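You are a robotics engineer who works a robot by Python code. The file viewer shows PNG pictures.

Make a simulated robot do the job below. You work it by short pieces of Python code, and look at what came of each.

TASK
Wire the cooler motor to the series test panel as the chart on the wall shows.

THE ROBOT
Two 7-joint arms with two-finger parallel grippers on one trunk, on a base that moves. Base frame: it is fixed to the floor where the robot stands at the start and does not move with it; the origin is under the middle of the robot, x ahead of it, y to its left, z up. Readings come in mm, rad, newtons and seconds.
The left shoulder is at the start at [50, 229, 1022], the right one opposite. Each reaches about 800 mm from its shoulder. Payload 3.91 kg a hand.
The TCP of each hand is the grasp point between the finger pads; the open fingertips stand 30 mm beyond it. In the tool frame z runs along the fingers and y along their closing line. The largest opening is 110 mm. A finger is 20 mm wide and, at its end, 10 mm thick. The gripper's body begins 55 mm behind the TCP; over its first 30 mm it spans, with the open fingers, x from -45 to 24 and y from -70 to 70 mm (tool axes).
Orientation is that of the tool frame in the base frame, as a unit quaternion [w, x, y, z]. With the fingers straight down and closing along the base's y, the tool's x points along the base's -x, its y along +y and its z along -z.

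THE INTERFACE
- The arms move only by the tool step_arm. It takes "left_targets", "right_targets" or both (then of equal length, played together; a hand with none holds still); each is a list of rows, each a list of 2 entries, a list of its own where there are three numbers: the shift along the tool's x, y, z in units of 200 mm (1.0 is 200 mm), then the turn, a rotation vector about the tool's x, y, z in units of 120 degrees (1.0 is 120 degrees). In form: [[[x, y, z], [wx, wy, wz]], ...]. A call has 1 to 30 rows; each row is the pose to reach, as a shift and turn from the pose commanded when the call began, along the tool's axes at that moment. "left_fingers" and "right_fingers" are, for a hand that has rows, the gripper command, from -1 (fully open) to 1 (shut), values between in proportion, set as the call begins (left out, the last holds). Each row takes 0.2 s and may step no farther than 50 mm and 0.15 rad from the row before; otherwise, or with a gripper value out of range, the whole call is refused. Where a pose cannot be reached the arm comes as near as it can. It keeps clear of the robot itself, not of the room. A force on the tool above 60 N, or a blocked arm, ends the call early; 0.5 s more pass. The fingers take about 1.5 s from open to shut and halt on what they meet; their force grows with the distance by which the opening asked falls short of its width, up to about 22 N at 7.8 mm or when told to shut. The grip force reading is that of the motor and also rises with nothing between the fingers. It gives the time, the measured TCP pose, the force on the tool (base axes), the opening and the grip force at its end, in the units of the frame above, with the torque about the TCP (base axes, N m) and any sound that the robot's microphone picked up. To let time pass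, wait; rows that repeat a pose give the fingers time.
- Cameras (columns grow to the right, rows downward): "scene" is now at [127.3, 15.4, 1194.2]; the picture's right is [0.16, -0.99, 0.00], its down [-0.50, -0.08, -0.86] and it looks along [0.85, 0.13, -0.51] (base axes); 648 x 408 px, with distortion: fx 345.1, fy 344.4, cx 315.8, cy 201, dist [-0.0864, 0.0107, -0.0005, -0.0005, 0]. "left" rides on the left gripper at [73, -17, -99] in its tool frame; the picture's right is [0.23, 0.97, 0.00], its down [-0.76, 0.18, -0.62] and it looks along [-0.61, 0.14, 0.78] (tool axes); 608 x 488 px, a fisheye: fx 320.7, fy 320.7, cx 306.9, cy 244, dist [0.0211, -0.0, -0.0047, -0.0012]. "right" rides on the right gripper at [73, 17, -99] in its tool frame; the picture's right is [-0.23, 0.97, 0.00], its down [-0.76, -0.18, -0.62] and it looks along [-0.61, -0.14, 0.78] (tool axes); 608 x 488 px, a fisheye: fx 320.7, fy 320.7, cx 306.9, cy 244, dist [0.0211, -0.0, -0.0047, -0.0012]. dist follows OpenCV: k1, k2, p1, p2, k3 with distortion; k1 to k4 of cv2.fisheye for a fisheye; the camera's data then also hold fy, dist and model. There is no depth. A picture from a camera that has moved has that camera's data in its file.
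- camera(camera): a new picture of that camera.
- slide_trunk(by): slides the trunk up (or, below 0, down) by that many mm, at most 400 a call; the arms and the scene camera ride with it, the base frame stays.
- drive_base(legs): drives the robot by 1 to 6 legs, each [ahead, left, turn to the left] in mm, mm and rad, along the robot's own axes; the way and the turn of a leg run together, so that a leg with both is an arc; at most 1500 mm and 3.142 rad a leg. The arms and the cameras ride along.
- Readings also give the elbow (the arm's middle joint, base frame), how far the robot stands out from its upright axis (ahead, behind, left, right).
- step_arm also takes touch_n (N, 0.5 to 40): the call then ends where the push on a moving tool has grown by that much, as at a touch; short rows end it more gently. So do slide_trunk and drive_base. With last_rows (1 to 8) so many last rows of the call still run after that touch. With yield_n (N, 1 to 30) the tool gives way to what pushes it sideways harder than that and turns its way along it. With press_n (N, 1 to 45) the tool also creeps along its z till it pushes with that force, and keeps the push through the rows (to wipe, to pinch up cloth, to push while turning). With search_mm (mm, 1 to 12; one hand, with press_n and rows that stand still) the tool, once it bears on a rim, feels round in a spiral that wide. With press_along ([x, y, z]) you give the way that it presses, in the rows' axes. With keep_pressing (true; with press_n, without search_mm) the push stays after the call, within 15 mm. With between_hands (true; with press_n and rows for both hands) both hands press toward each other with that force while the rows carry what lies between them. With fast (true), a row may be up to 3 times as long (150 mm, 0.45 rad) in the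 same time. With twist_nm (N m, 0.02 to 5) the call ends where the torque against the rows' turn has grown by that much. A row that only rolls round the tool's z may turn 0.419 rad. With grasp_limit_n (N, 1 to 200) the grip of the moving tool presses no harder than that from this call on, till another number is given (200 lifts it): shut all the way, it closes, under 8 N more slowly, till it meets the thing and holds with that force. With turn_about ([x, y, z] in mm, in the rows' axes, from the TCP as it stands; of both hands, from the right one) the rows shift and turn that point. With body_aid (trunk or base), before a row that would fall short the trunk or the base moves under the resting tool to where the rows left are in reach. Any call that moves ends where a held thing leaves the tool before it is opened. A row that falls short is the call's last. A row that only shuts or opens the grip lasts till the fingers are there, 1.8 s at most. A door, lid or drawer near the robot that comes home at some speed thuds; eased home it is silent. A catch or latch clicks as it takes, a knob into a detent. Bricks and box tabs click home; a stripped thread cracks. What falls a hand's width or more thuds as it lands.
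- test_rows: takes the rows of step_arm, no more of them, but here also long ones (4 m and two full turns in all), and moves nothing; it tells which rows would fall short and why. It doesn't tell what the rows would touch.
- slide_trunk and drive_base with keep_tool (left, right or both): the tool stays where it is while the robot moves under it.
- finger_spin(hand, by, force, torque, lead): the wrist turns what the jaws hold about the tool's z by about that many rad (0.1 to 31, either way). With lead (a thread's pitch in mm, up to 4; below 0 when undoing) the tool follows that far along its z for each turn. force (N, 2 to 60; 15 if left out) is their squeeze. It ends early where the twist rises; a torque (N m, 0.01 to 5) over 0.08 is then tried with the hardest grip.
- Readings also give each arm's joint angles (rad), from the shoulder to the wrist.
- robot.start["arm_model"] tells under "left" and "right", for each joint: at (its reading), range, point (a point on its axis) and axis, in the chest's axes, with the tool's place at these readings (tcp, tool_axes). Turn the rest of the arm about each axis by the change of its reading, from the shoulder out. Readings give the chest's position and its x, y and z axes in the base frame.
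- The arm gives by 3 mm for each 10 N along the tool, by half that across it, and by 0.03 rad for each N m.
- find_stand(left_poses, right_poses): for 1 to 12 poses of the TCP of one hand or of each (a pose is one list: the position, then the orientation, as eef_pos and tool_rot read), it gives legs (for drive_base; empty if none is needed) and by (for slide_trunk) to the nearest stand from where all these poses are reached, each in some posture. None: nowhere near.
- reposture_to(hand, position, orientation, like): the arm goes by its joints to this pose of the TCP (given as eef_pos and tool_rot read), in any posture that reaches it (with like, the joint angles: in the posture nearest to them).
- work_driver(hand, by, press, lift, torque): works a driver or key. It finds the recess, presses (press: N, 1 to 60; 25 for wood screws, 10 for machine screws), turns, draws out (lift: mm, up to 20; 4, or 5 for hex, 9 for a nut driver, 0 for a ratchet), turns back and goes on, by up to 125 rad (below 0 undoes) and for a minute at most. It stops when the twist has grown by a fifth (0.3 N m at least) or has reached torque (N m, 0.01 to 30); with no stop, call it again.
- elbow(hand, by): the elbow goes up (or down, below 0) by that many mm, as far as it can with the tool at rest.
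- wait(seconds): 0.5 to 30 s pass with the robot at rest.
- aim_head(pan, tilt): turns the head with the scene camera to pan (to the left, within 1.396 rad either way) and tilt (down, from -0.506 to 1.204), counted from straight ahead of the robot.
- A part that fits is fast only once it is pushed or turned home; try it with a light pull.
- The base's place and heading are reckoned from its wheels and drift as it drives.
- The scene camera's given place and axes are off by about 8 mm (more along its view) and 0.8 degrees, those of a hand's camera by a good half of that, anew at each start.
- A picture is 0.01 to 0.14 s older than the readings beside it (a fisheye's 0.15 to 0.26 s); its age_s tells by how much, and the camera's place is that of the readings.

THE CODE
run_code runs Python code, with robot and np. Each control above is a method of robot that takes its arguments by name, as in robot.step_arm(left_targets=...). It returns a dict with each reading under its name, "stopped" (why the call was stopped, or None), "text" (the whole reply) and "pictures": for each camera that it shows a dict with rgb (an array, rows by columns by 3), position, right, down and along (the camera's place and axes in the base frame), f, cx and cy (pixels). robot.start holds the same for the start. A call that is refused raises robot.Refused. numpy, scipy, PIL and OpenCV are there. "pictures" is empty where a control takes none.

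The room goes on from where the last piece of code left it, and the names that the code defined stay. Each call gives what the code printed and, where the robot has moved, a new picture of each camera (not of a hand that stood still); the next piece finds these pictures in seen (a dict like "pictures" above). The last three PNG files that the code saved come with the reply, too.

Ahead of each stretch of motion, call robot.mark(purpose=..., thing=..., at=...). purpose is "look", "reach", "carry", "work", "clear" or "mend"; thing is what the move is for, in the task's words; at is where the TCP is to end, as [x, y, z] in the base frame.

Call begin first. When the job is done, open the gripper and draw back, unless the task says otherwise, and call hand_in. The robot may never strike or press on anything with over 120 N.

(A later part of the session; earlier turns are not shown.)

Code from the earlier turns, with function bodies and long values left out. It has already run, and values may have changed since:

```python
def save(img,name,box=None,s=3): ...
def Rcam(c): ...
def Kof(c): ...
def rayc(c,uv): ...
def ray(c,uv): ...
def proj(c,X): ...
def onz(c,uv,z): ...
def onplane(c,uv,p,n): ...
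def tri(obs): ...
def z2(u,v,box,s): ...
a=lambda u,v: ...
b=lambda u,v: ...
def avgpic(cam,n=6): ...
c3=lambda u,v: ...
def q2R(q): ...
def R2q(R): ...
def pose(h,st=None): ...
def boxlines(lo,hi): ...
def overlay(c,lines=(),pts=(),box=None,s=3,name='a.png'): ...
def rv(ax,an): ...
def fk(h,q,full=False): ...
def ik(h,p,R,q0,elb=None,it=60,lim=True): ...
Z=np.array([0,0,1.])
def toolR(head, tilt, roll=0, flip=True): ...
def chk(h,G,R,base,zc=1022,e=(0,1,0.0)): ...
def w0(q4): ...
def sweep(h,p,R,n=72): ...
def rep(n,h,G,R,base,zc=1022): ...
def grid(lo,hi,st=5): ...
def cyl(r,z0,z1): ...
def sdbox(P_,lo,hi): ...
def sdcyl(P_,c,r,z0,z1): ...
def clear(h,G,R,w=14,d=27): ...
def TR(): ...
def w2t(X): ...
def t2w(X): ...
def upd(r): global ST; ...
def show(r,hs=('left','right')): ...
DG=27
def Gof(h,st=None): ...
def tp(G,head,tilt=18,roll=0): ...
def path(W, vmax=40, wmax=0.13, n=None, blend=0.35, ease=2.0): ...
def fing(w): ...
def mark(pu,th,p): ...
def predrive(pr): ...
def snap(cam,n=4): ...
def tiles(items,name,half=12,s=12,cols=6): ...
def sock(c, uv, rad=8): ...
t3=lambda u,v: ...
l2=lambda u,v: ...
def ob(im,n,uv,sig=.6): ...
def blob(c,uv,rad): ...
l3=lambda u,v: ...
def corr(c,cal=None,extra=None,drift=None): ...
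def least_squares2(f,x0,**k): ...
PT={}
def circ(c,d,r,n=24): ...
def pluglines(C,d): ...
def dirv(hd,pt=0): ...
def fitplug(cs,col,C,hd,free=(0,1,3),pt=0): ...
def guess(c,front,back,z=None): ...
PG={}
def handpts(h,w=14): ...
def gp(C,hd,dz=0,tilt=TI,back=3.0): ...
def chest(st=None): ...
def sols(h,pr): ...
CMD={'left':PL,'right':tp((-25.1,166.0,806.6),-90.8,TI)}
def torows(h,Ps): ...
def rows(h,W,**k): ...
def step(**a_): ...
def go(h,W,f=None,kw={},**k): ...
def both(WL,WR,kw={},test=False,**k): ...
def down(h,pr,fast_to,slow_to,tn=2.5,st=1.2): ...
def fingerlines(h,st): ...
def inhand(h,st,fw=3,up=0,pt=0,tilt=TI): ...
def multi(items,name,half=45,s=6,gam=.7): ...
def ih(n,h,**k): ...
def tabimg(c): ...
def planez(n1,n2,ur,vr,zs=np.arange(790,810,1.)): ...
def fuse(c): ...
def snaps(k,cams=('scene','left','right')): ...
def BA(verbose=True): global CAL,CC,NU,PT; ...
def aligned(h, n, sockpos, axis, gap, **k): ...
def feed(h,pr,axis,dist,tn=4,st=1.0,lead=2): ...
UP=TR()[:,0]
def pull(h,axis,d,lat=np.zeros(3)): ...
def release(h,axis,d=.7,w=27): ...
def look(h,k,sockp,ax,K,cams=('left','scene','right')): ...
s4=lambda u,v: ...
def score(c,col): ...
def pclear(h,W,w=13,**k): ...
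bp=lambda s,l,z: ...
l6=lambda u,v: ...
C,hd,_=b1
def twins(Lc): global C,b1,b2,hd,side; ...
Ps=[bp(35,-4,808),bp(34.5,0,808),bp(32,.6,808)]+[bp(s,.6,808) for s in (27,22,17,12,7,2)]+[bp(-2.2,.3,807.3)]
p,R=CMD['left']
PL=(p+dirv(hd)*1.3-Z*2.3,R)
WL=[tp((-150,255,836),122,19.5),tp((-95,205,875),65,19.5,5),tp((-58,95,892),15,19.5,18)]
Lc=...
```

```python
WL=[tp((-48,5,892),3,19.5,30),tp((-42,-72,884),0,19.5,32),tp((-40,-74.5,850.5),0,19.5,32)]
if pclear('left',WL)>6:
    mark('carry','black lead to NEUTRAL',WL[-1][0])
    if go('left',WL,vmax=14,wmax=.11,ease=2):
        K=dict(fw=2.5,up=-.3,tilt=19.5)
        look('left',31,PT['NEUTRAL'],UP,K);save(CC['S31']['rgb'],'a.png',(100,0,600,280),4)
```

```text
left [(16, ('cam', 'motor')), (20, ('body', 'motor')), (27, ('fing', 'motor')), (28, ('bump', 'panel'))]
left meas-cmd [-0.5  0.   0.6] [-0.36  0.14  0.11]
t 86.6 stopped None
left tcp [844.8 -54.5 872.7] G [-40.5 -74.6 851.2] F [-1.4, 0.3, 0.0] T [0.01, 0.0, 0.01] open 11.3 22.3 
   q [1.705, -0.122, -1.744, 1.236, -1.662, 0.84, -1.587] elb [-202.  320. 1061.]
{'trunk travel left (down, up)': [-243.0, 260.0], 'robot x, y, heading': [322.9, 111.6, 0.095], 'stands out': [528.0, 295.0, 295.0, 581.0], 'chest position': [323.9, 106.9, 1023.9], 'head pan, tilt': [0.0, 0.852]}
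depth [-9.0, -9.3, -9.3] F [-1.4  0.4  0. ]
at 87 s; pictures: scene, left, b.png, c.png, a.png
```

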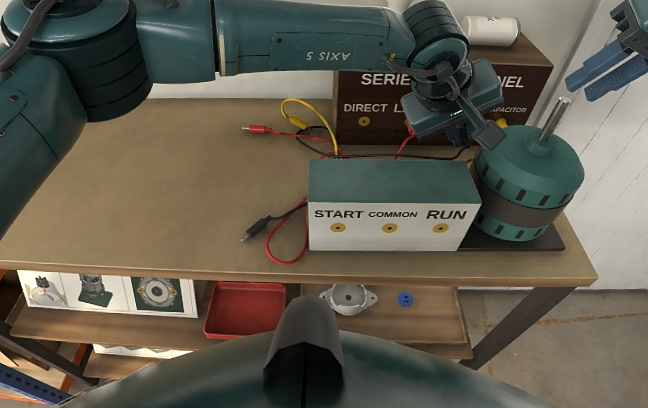

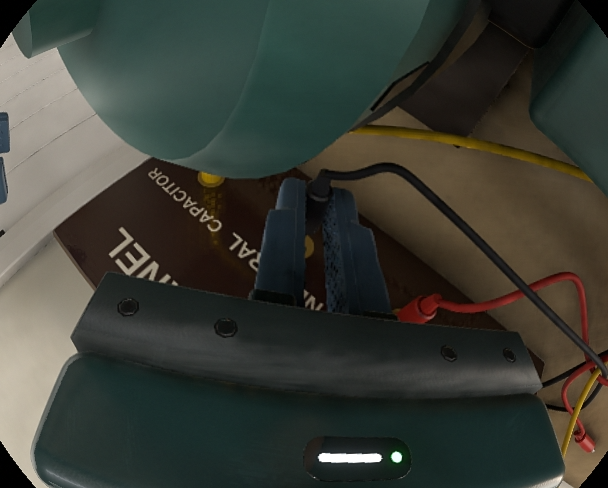

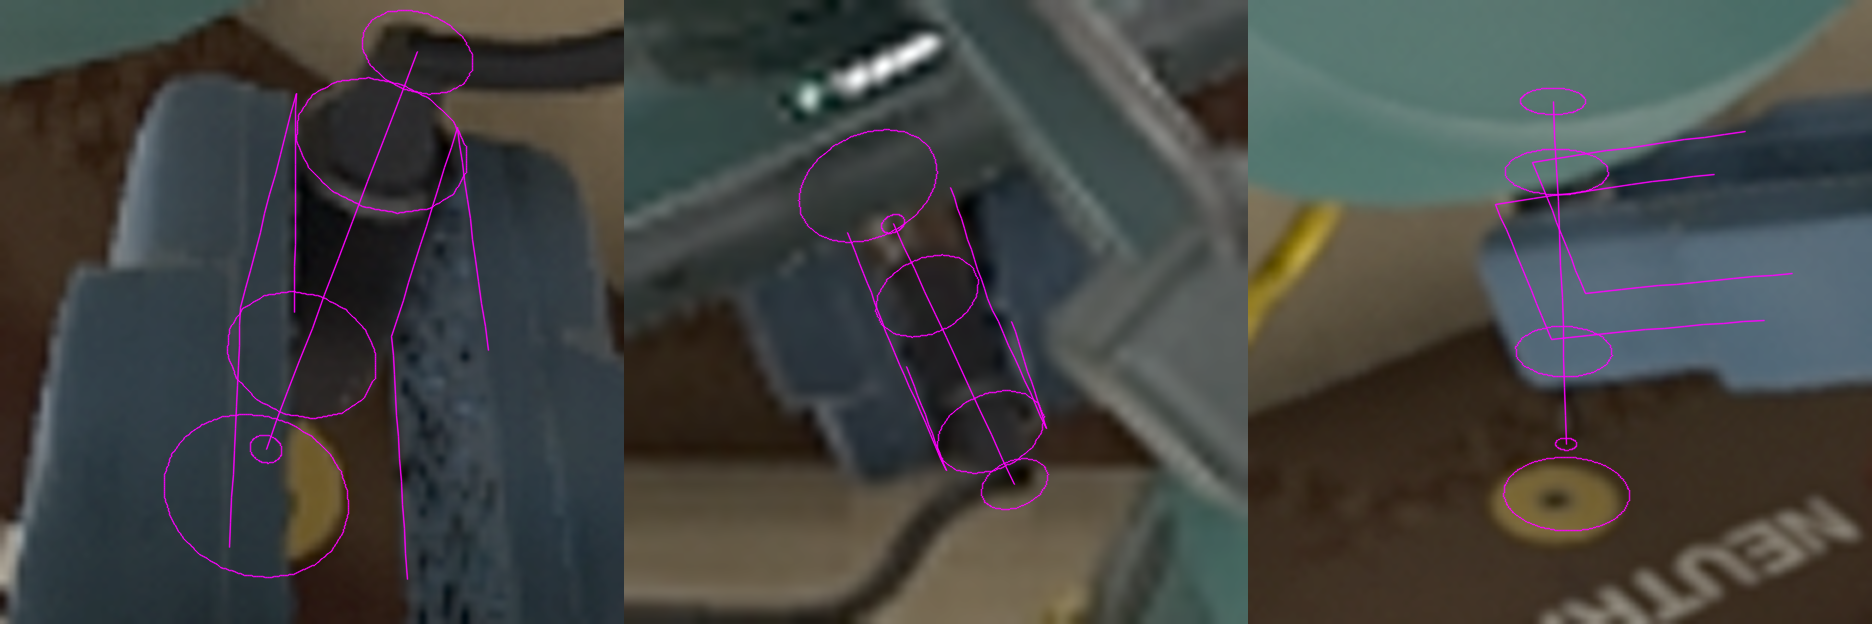

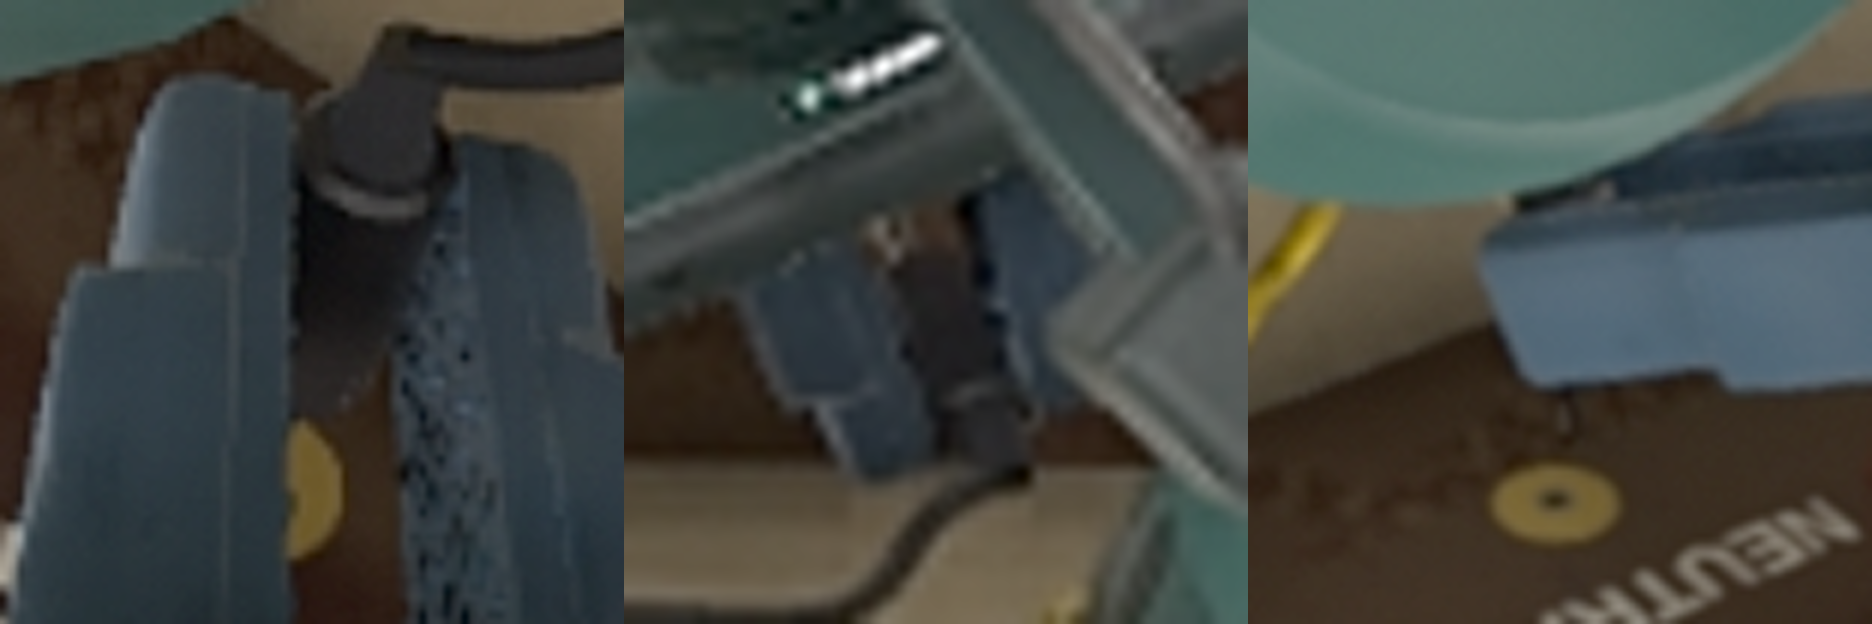

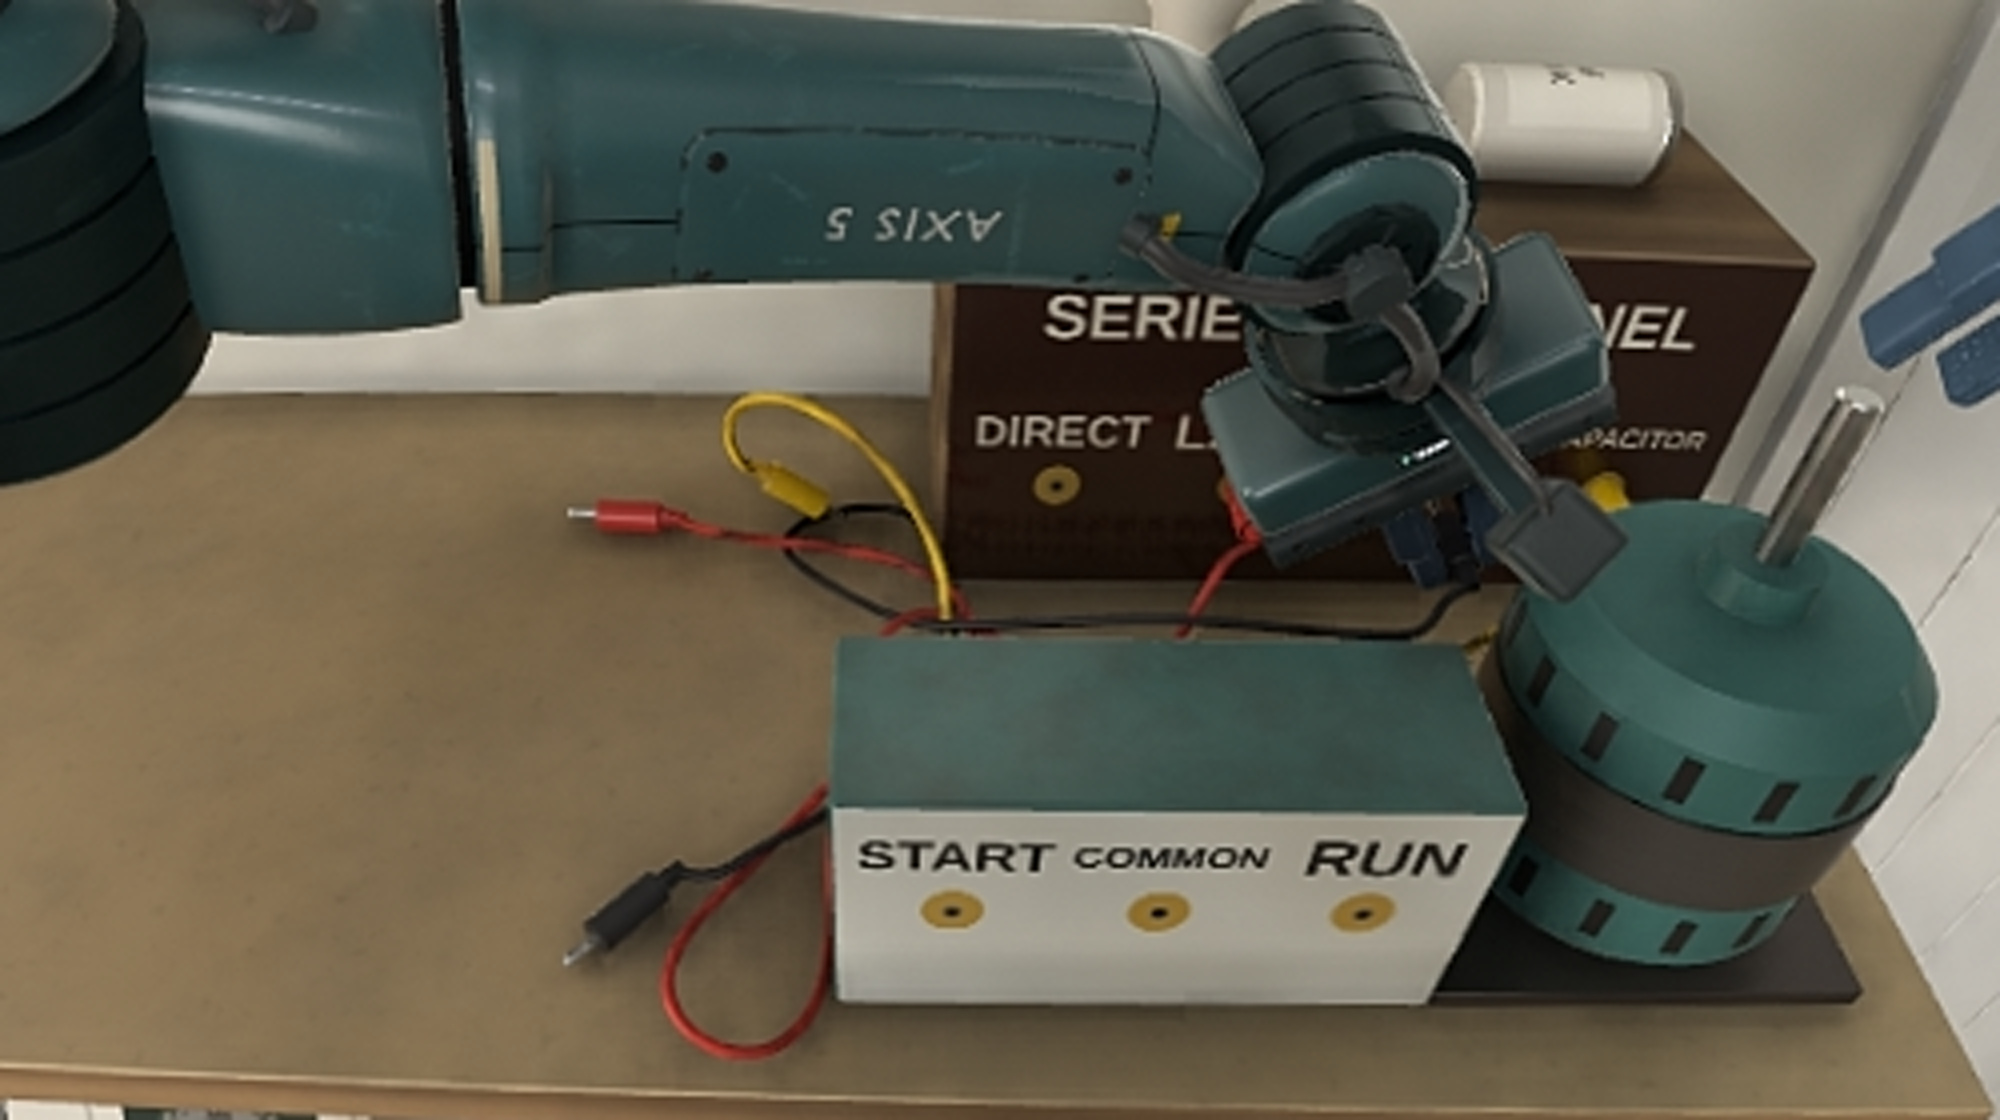

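```python
sp=onplane(CC['L31'],proj(CC['L31'],PT['NEUTRAL'])+np.array([-1.1,-.9]),PT['NEUTRAL'],UP);print(w2t(sp))
pr=aligned('left','L31',sp,UP,4,**K)
mark('work','black lead into NEUTRAL',pr[0]+UP*19.5)
r=feed('left',pr,UP,14.4,tn=4,st=1.2)
look('left',32,sp,UP,K)
```

```text
[  0.576 -75.04  849.999]
tip [ -8.4 -74.6 851.1] shift [ 5.  -0.4 -1.1] turn 0.1
left meas-cmd [ 0.  -1.3  1. ] [-0.25  0.28  0.21]
t 89.9 stopped stopped in row 14 (left hand): the force on the tool changed by as much as was asked; the commanded pose now lies on the row's line, as far along as the tool got
left tcp [863.1 -54.5 872. ] G [-22.3 -76.2 850.4] F [-1.3, 0.5, -0.4] T [0.01, 0.03, -0.04] open 11.3 21.9 
   q [1.679, -0.141, -1.728, 1.147, -1.623, 0.843, -1.681] elb [-203.  312. 1053.]
{'trunk travel left (down, up)': [-244.0, 259.0], 'robot x, y, heading': [323.0, 111.6, 0.095], 'stands out': [545.0, 295.0, 295.0, 581.0], 'chest position': [323.9, 106.9, 1023.9], 'head pan, tilt': [0.0, 0.852], 'stopped in row 14 (left hand)': "the force on the tool changed by as much as was asked; the commanded pose now lies on the row's line, as far along as the tool got"}
depth [9.0, 8.9, 8.9] F [-1.2  0.6 -0.4]
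at 90 s; pictures: scene, left, b.png, c.png
```

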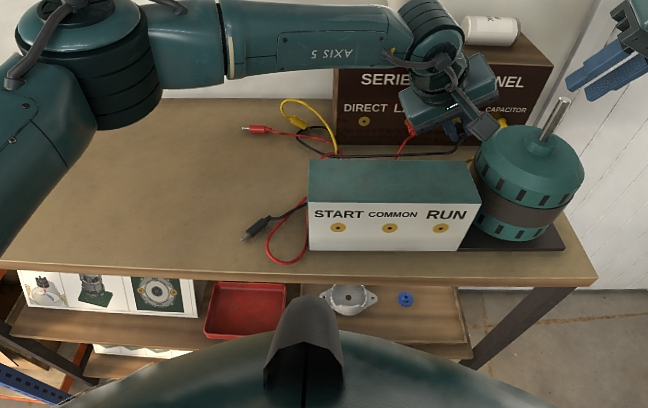

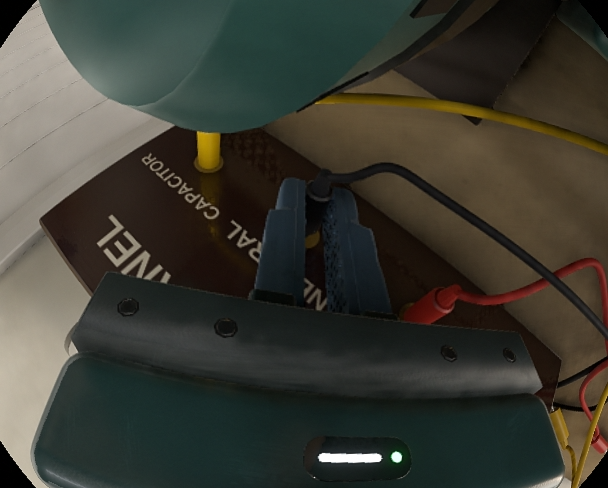

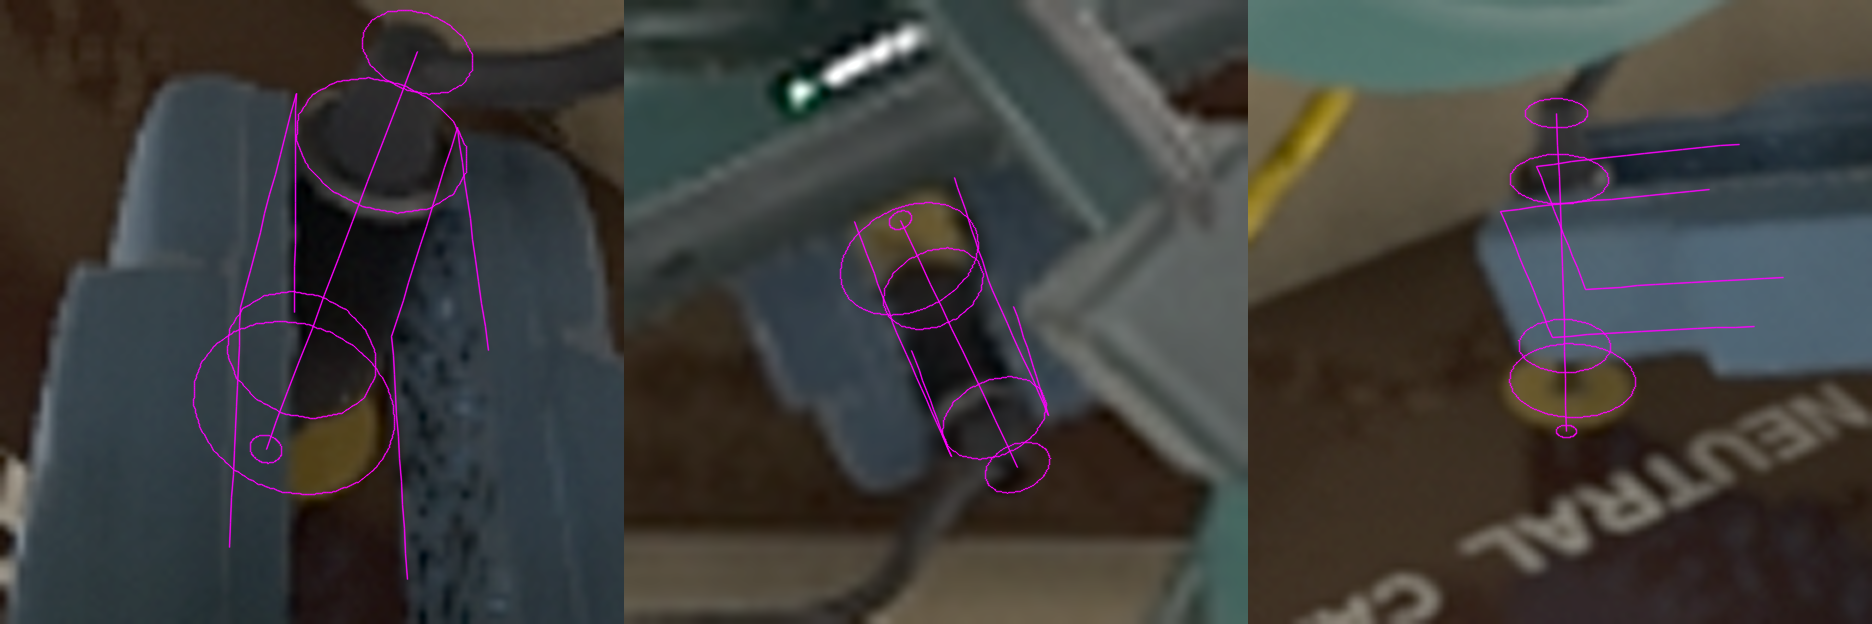

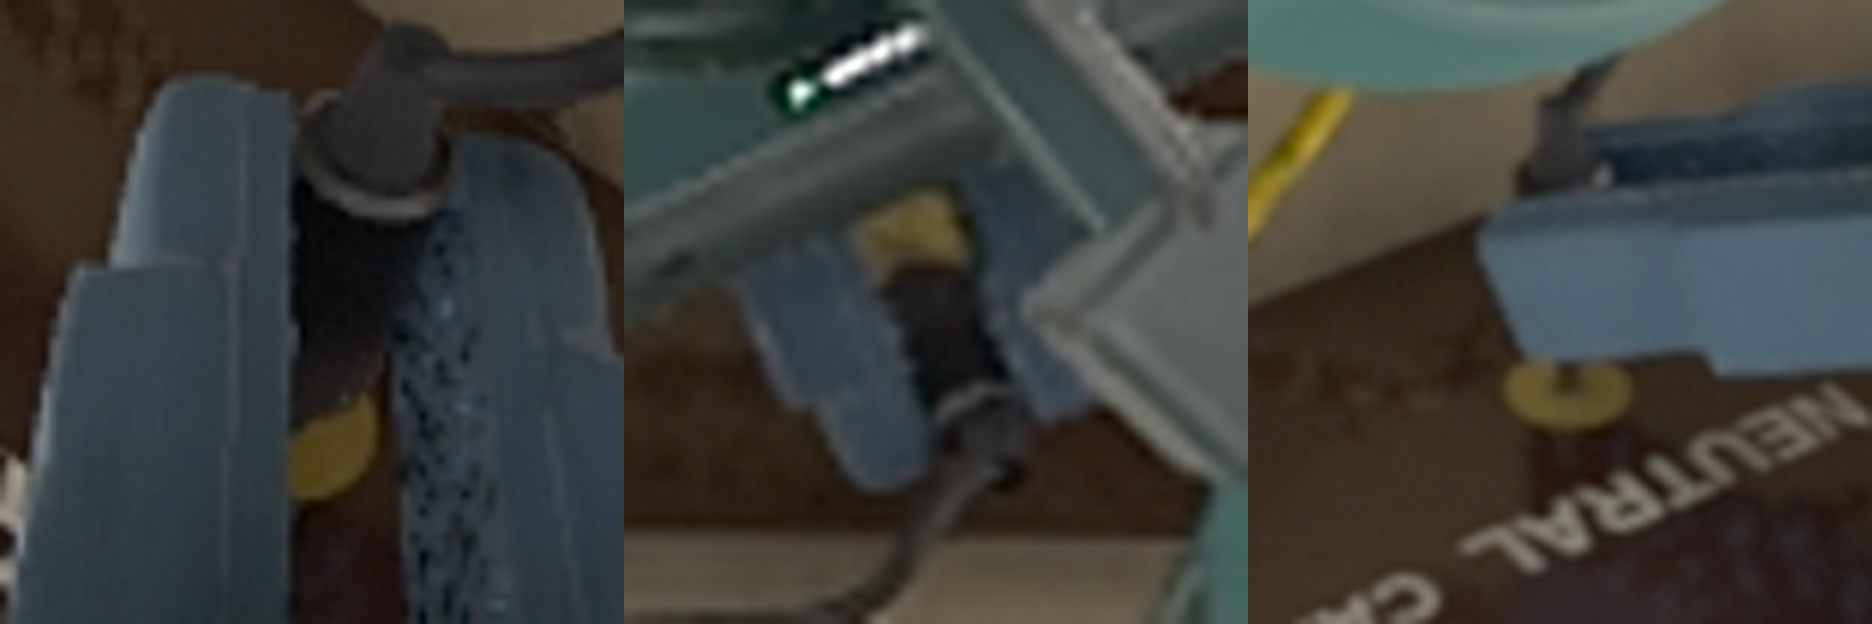

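```python
r=feed('left',CMD['left'],UP,17.6,tn=14,lead=0,st=1.6)
look('left',33,sp,UP,K)
```

```text
left meas-cmd [0.  0.5 0.4] [-0.06  0.53 -0.19]
t 92.9 stopped stopped in row 11 (left hand): the force on the tool changed by as much as was asked; the commanded pose now lies on the row's line, as far along as the tool got
left tcp [872.5 -51.8 871.4] G [-12.9 -74.4 849.8] F [-2.5, -1.0, 0.5] T [0.01, 0.04, -0.09] open 11.3 22.0 
   q [1.665, -0.155, -1.712, 1.089, -1.593, 0.857, -1.744] elb [-202.  312. 1047.]
{'trunk travel left (down, up)': [-244.0, 259.0], 'robot x, y, heading': [323.1, 111.5, 0.095], 'stands out': [555.0, 295.0, 295.0, 581.0], 'chest position': [323.9, 106.7, 1023.8], 'head pan, tilt': [0.0, 0.852], 'heard': 'snap', 'stopped in row 11 (left hand)': "the force on the tool changed by as much as was asked; the commanded pose now lies on the row's line, as far along as the tool got"}
depth [18.0, 18.3, 18.3] F [-2.6 -0.8  0.5]
at 93 s; pictures: scene, left, b.png, c.png
```

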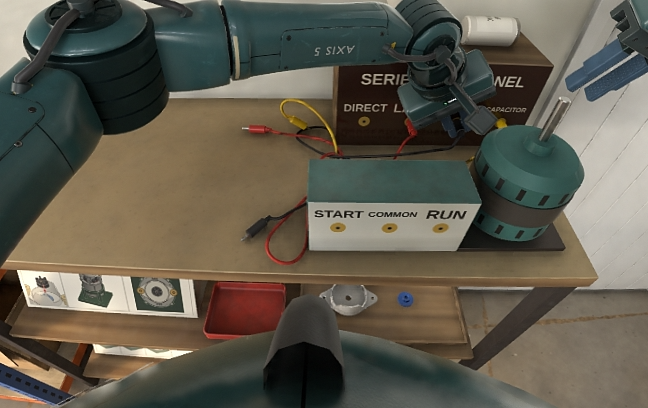

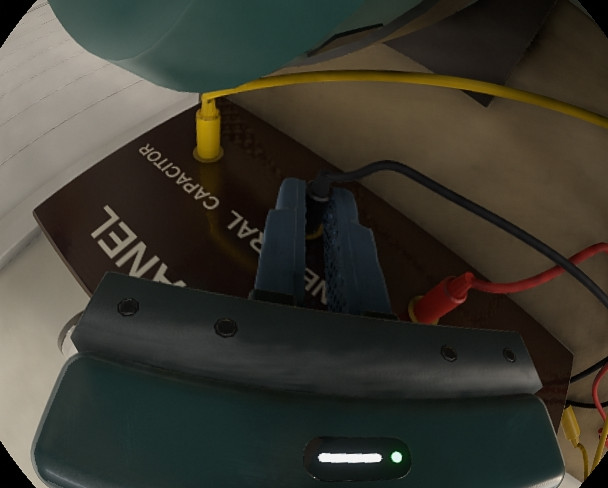

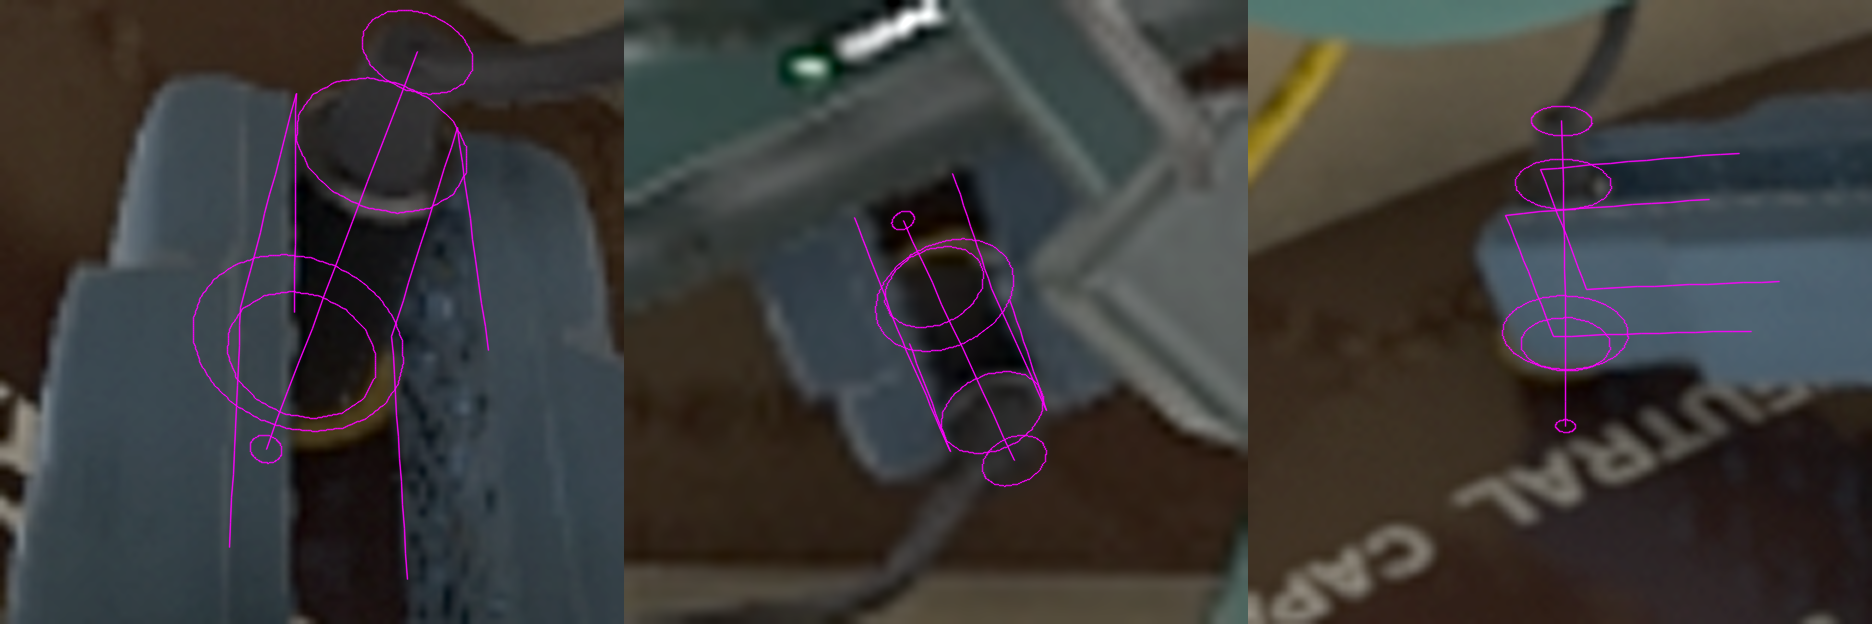

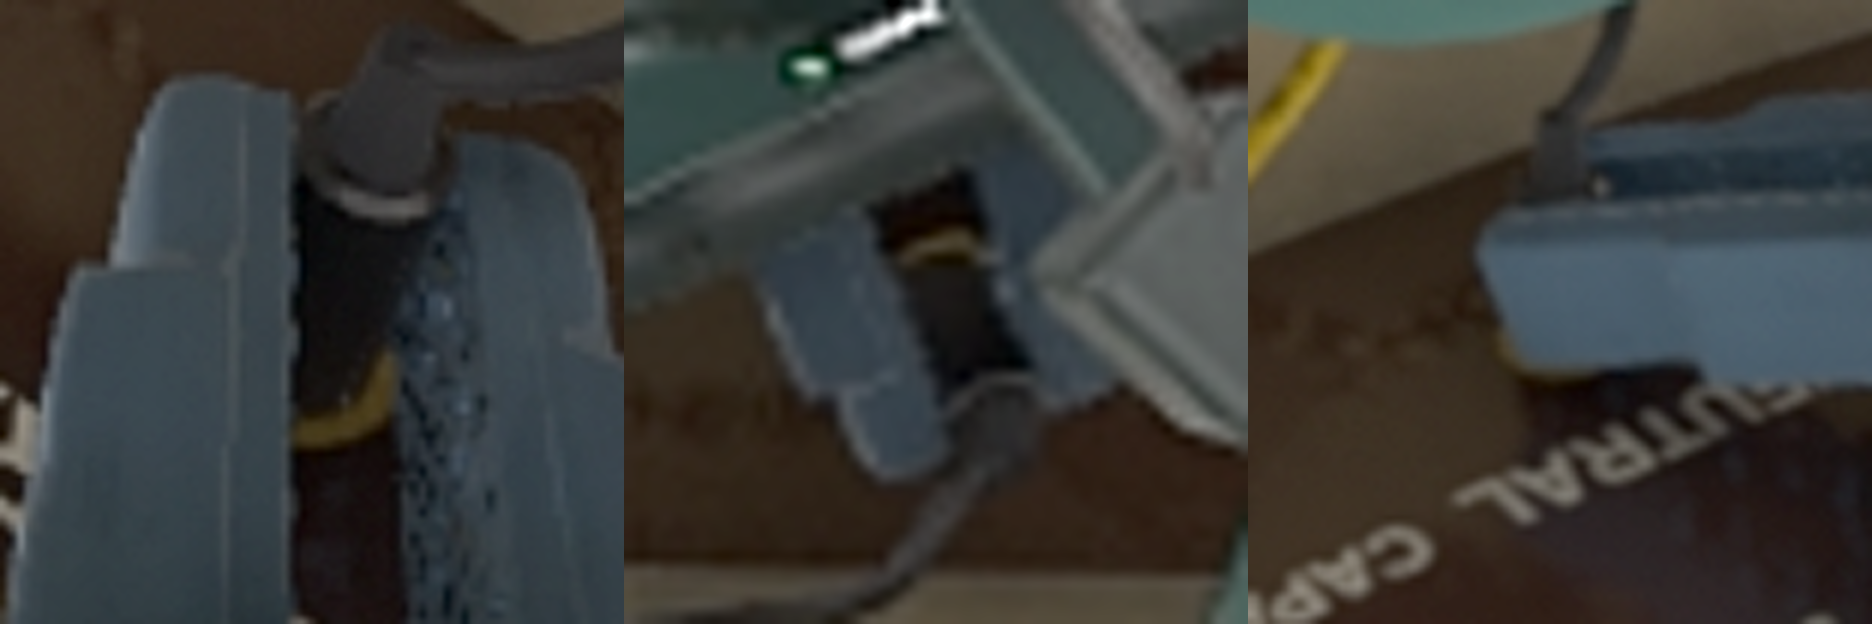

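```python
mark('work','black lead, light pull',CMD['left'][0]-UP*3)
r=pull('left',UP,3.0)
S,Lc,Rc=snaps(34)
for n,col,f_,b_ in [('R1','r',(597,515),(662,517)),('Y2','y',(822,502),(770,476)),('B2','k',(600,932),(660,886))]:
    PG[n]=fitplug([S],col,*guess(S,s4(*f_),s4(*b_)))
X=tri([(S,s4(796,489)),(Lc,(571,424))]);print(w2t(X[0]),X[1])
L=sum([pluglines(PG[n][0],dirv(PG[n][1])) for n in('R1','Y2','B2')],[])
overlay(S,L,[],(220,85,400,275),7,'a.png');overlay(Lc,L,[],(520,330,608,488),7,'b.png');save(Rc['rgb'],'c.png',(300,0,608,180),5)
```

```text
left meas-cmd [2.7 0.7 0. ] [-0.45 -0.05 -0.08]
t 94.1 stopped None
left tcp [872.2 -51.7 871. ] G [-12.9 -74.4 849.5] F [4.6, -4.4, -0.5] T [-0.09, -0.09, -0.13] open 11.3 22.1 
   q [1.669, -0.148, -1.721, 1.108, -1.613, 0.841, -1.721] elb [-203.  310. 1050.]
{'trunk travel left (down, up)': [-244.0, 259.0], 'robot x, y, heading': [322.9, 111.6, 0.095], 'stands out': [554.0, 295.0, 295.0, 582.0], 'chest position': [324.3, 106.5, 1023.9], 'head pan, tilt': [0.0, 0.852]}
F table [ 4.2 -4.8 -0.5]
r C [ 40.6 248.4 806.2] hd 83.5 pt 0.0 r,L [ 6.5 27.5] cost -0.68
y C [ 56.2 176.  806.2] hd -134.8 pt 0.0 r,L [ 6.5 27.5] cost -0.66
k C [-173.6  224.3  806.2] hd 139.3 pt 0.0 r,L [ 6.5 27.5] cost -0.54
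[ 40.996 176.128 819.4  ] [0.6, 0.6]
at 94 s; pictures: scene, a.png, b.png, c.png
```

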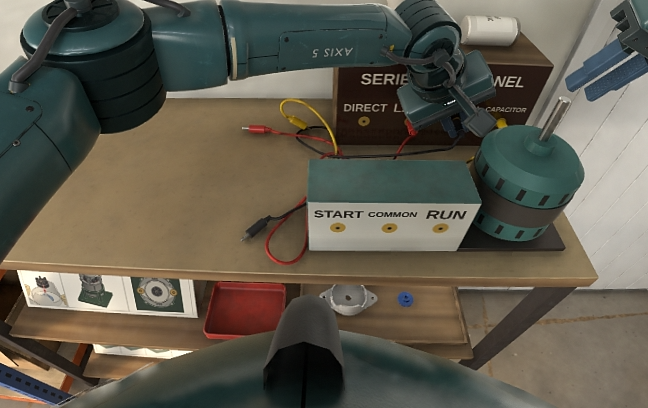

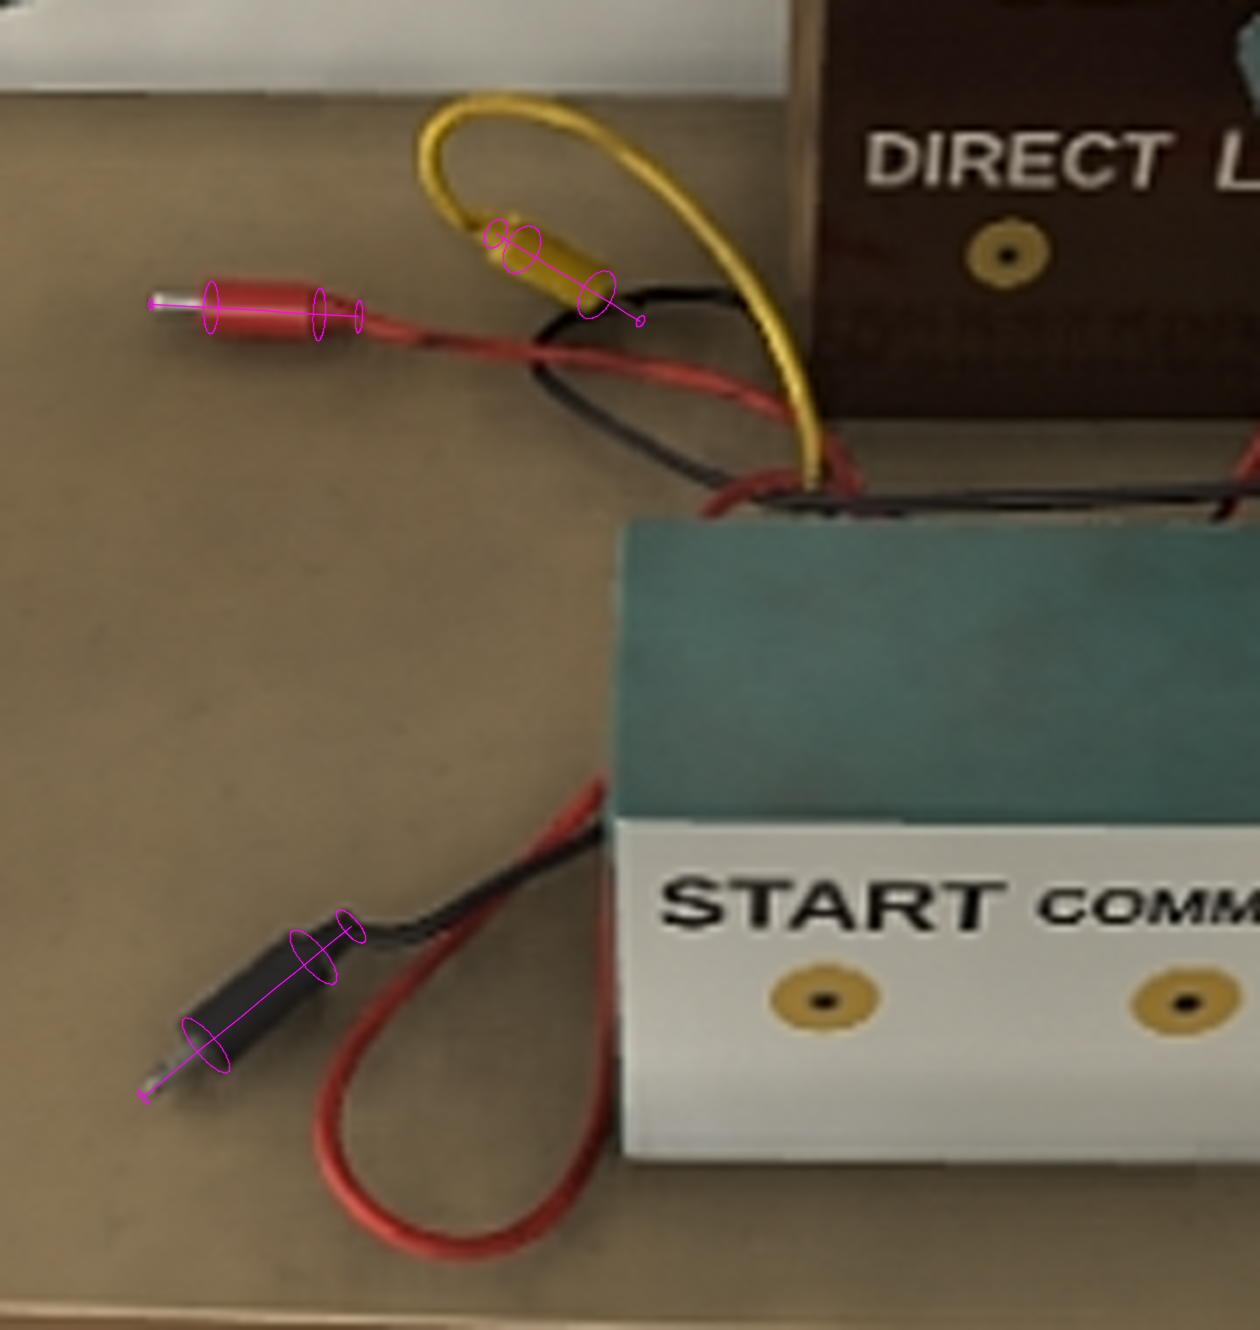

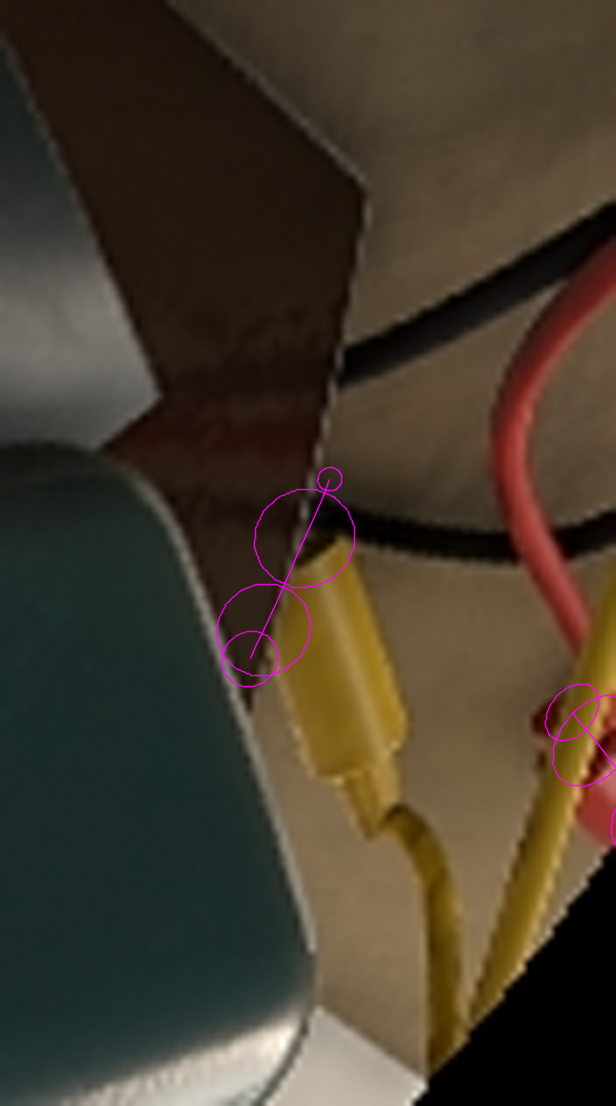

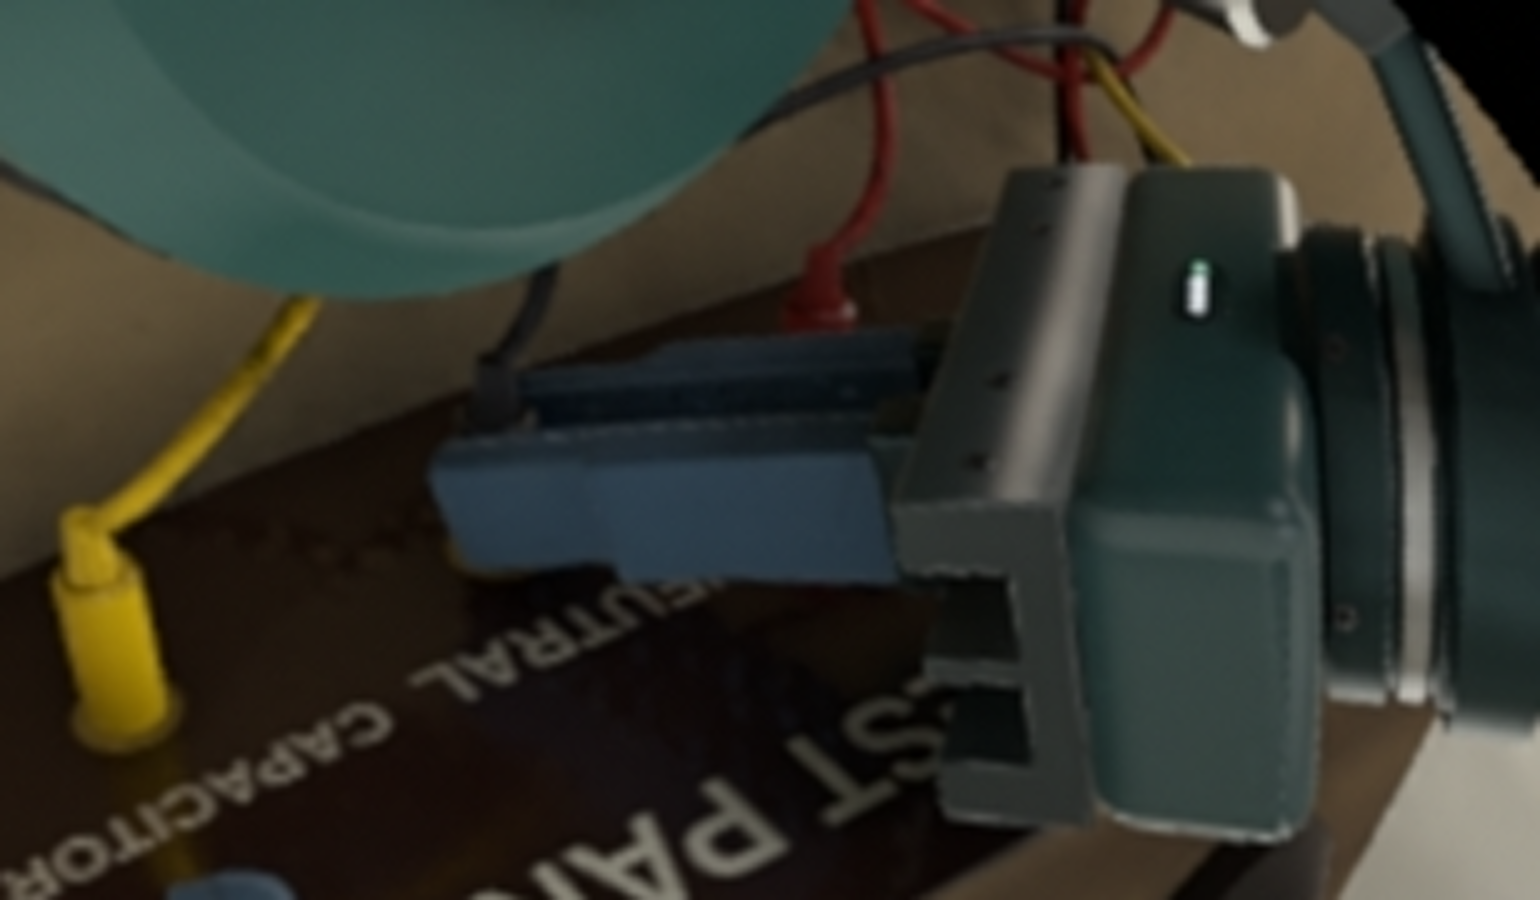

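```python
C,hd,_=PG['B2'];hg=hd-np.radians(6);side=dirv(hd-np.pi/2);TB=3
PL=gp(C+side*1,hg,dz=22,tilt=TB,back=1.5)
WL=[tp((-24,-52,886),0,19.5,32),tp((-70,40,930),30,14,18),tp((-150,190,925),105,5,3),gp(C+side*1,hg,dz=70,tilt=TB,back=1.5),PL]
p,R=gp(C+side*1,hg,tilt=TB,back=1.5);print(clear('left',w2t(p+R[:,2]*DG)-Z*2,TR().T@R,22)[:2])
if pclear('left',WL,20)>0:
    mark('clear','black lead',WL[0][0]);release('left',UP,1.5,21)
    mark('reach','black lead',PL[0])
    if go('left',WL,vmax=30,wmax=.13):
        S,Lc=snaps(35,('scene','left'))
        b2=fitplug([Lc],'k',*PG['B2'][:2])
        overlay(Lc,pluglines(b2[0],dirv(b2[1]))+fingerlines('left',Lc['st']),[],(240,80,440,240),7,'a.png');save(S['rgb'],'b.png',(200,60,560,280),5)
```

```text
[(6, 'body', 'box'), (40, 'cam', 'box')]
left [(5, ('bump', 'panel')), (15, ('body', 'box')), (22, ('cam', 'motor')), (23, ('body', 'panel'))]
left meas-cmd [0.6 1.  1. ] [-0.09 -0.03 -0.03]
t 94.9 stopped None
left tcp [871.6 -51.4 872. ] G [-13.5 -73.9 850.4] F [0.2, -0.2, -0.2] T [0.02, 0.02, 0.02] open 21.3 0.1 
   q [1.67, -0.148, -1.721, 1.107, -1.611, 0.846, -1.724] elb [-202.  310. 1051.]
{'trunk travel left (down, up)': [-244.0, 259.0], 'robot x, y, heading': [322.9, 111.6, 0.095], 'stands out': [554.0, 295.0, 295.0, 581.0], 'chest position': [323.9, 106.9, 1023.9], 'head pan, tilt': [0.0, 0.852]}
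left meas-cmd [ 0.1  0.4 -1.1] [-0.05 -0.04  0.21]
t 100.1 stopped None
left tcp [698.3 217.8 854.1] G [-171.9  224.4  827.1] F [0.4, 0.4, 0.0] T [-0.01, 0.0, -0.01] open 21.3 0.1 
   q [2.002, 0.442, -1.986, 1.946, -1.244, 1.281, 0.546] elb [-238.  493. 1135.]
{'trunk travel left (down, up)': [-244.0, 259.0], 'robot x, y, heading': [322.9, 111.6, 0.095], 'stands out': [507.0, 295.0, 410.0, 581.0], 'chest position': [323.9, 106.9, 1023.9], 'head pan, tilt': [0.0, 0.852]}
k C [-172.   223.4  806.2] hd 136.6 pt 0.0 r,L [ 6.5 27.5] cost -0.45
at 100 s; pictures: scene, left, a.png, b.png
```

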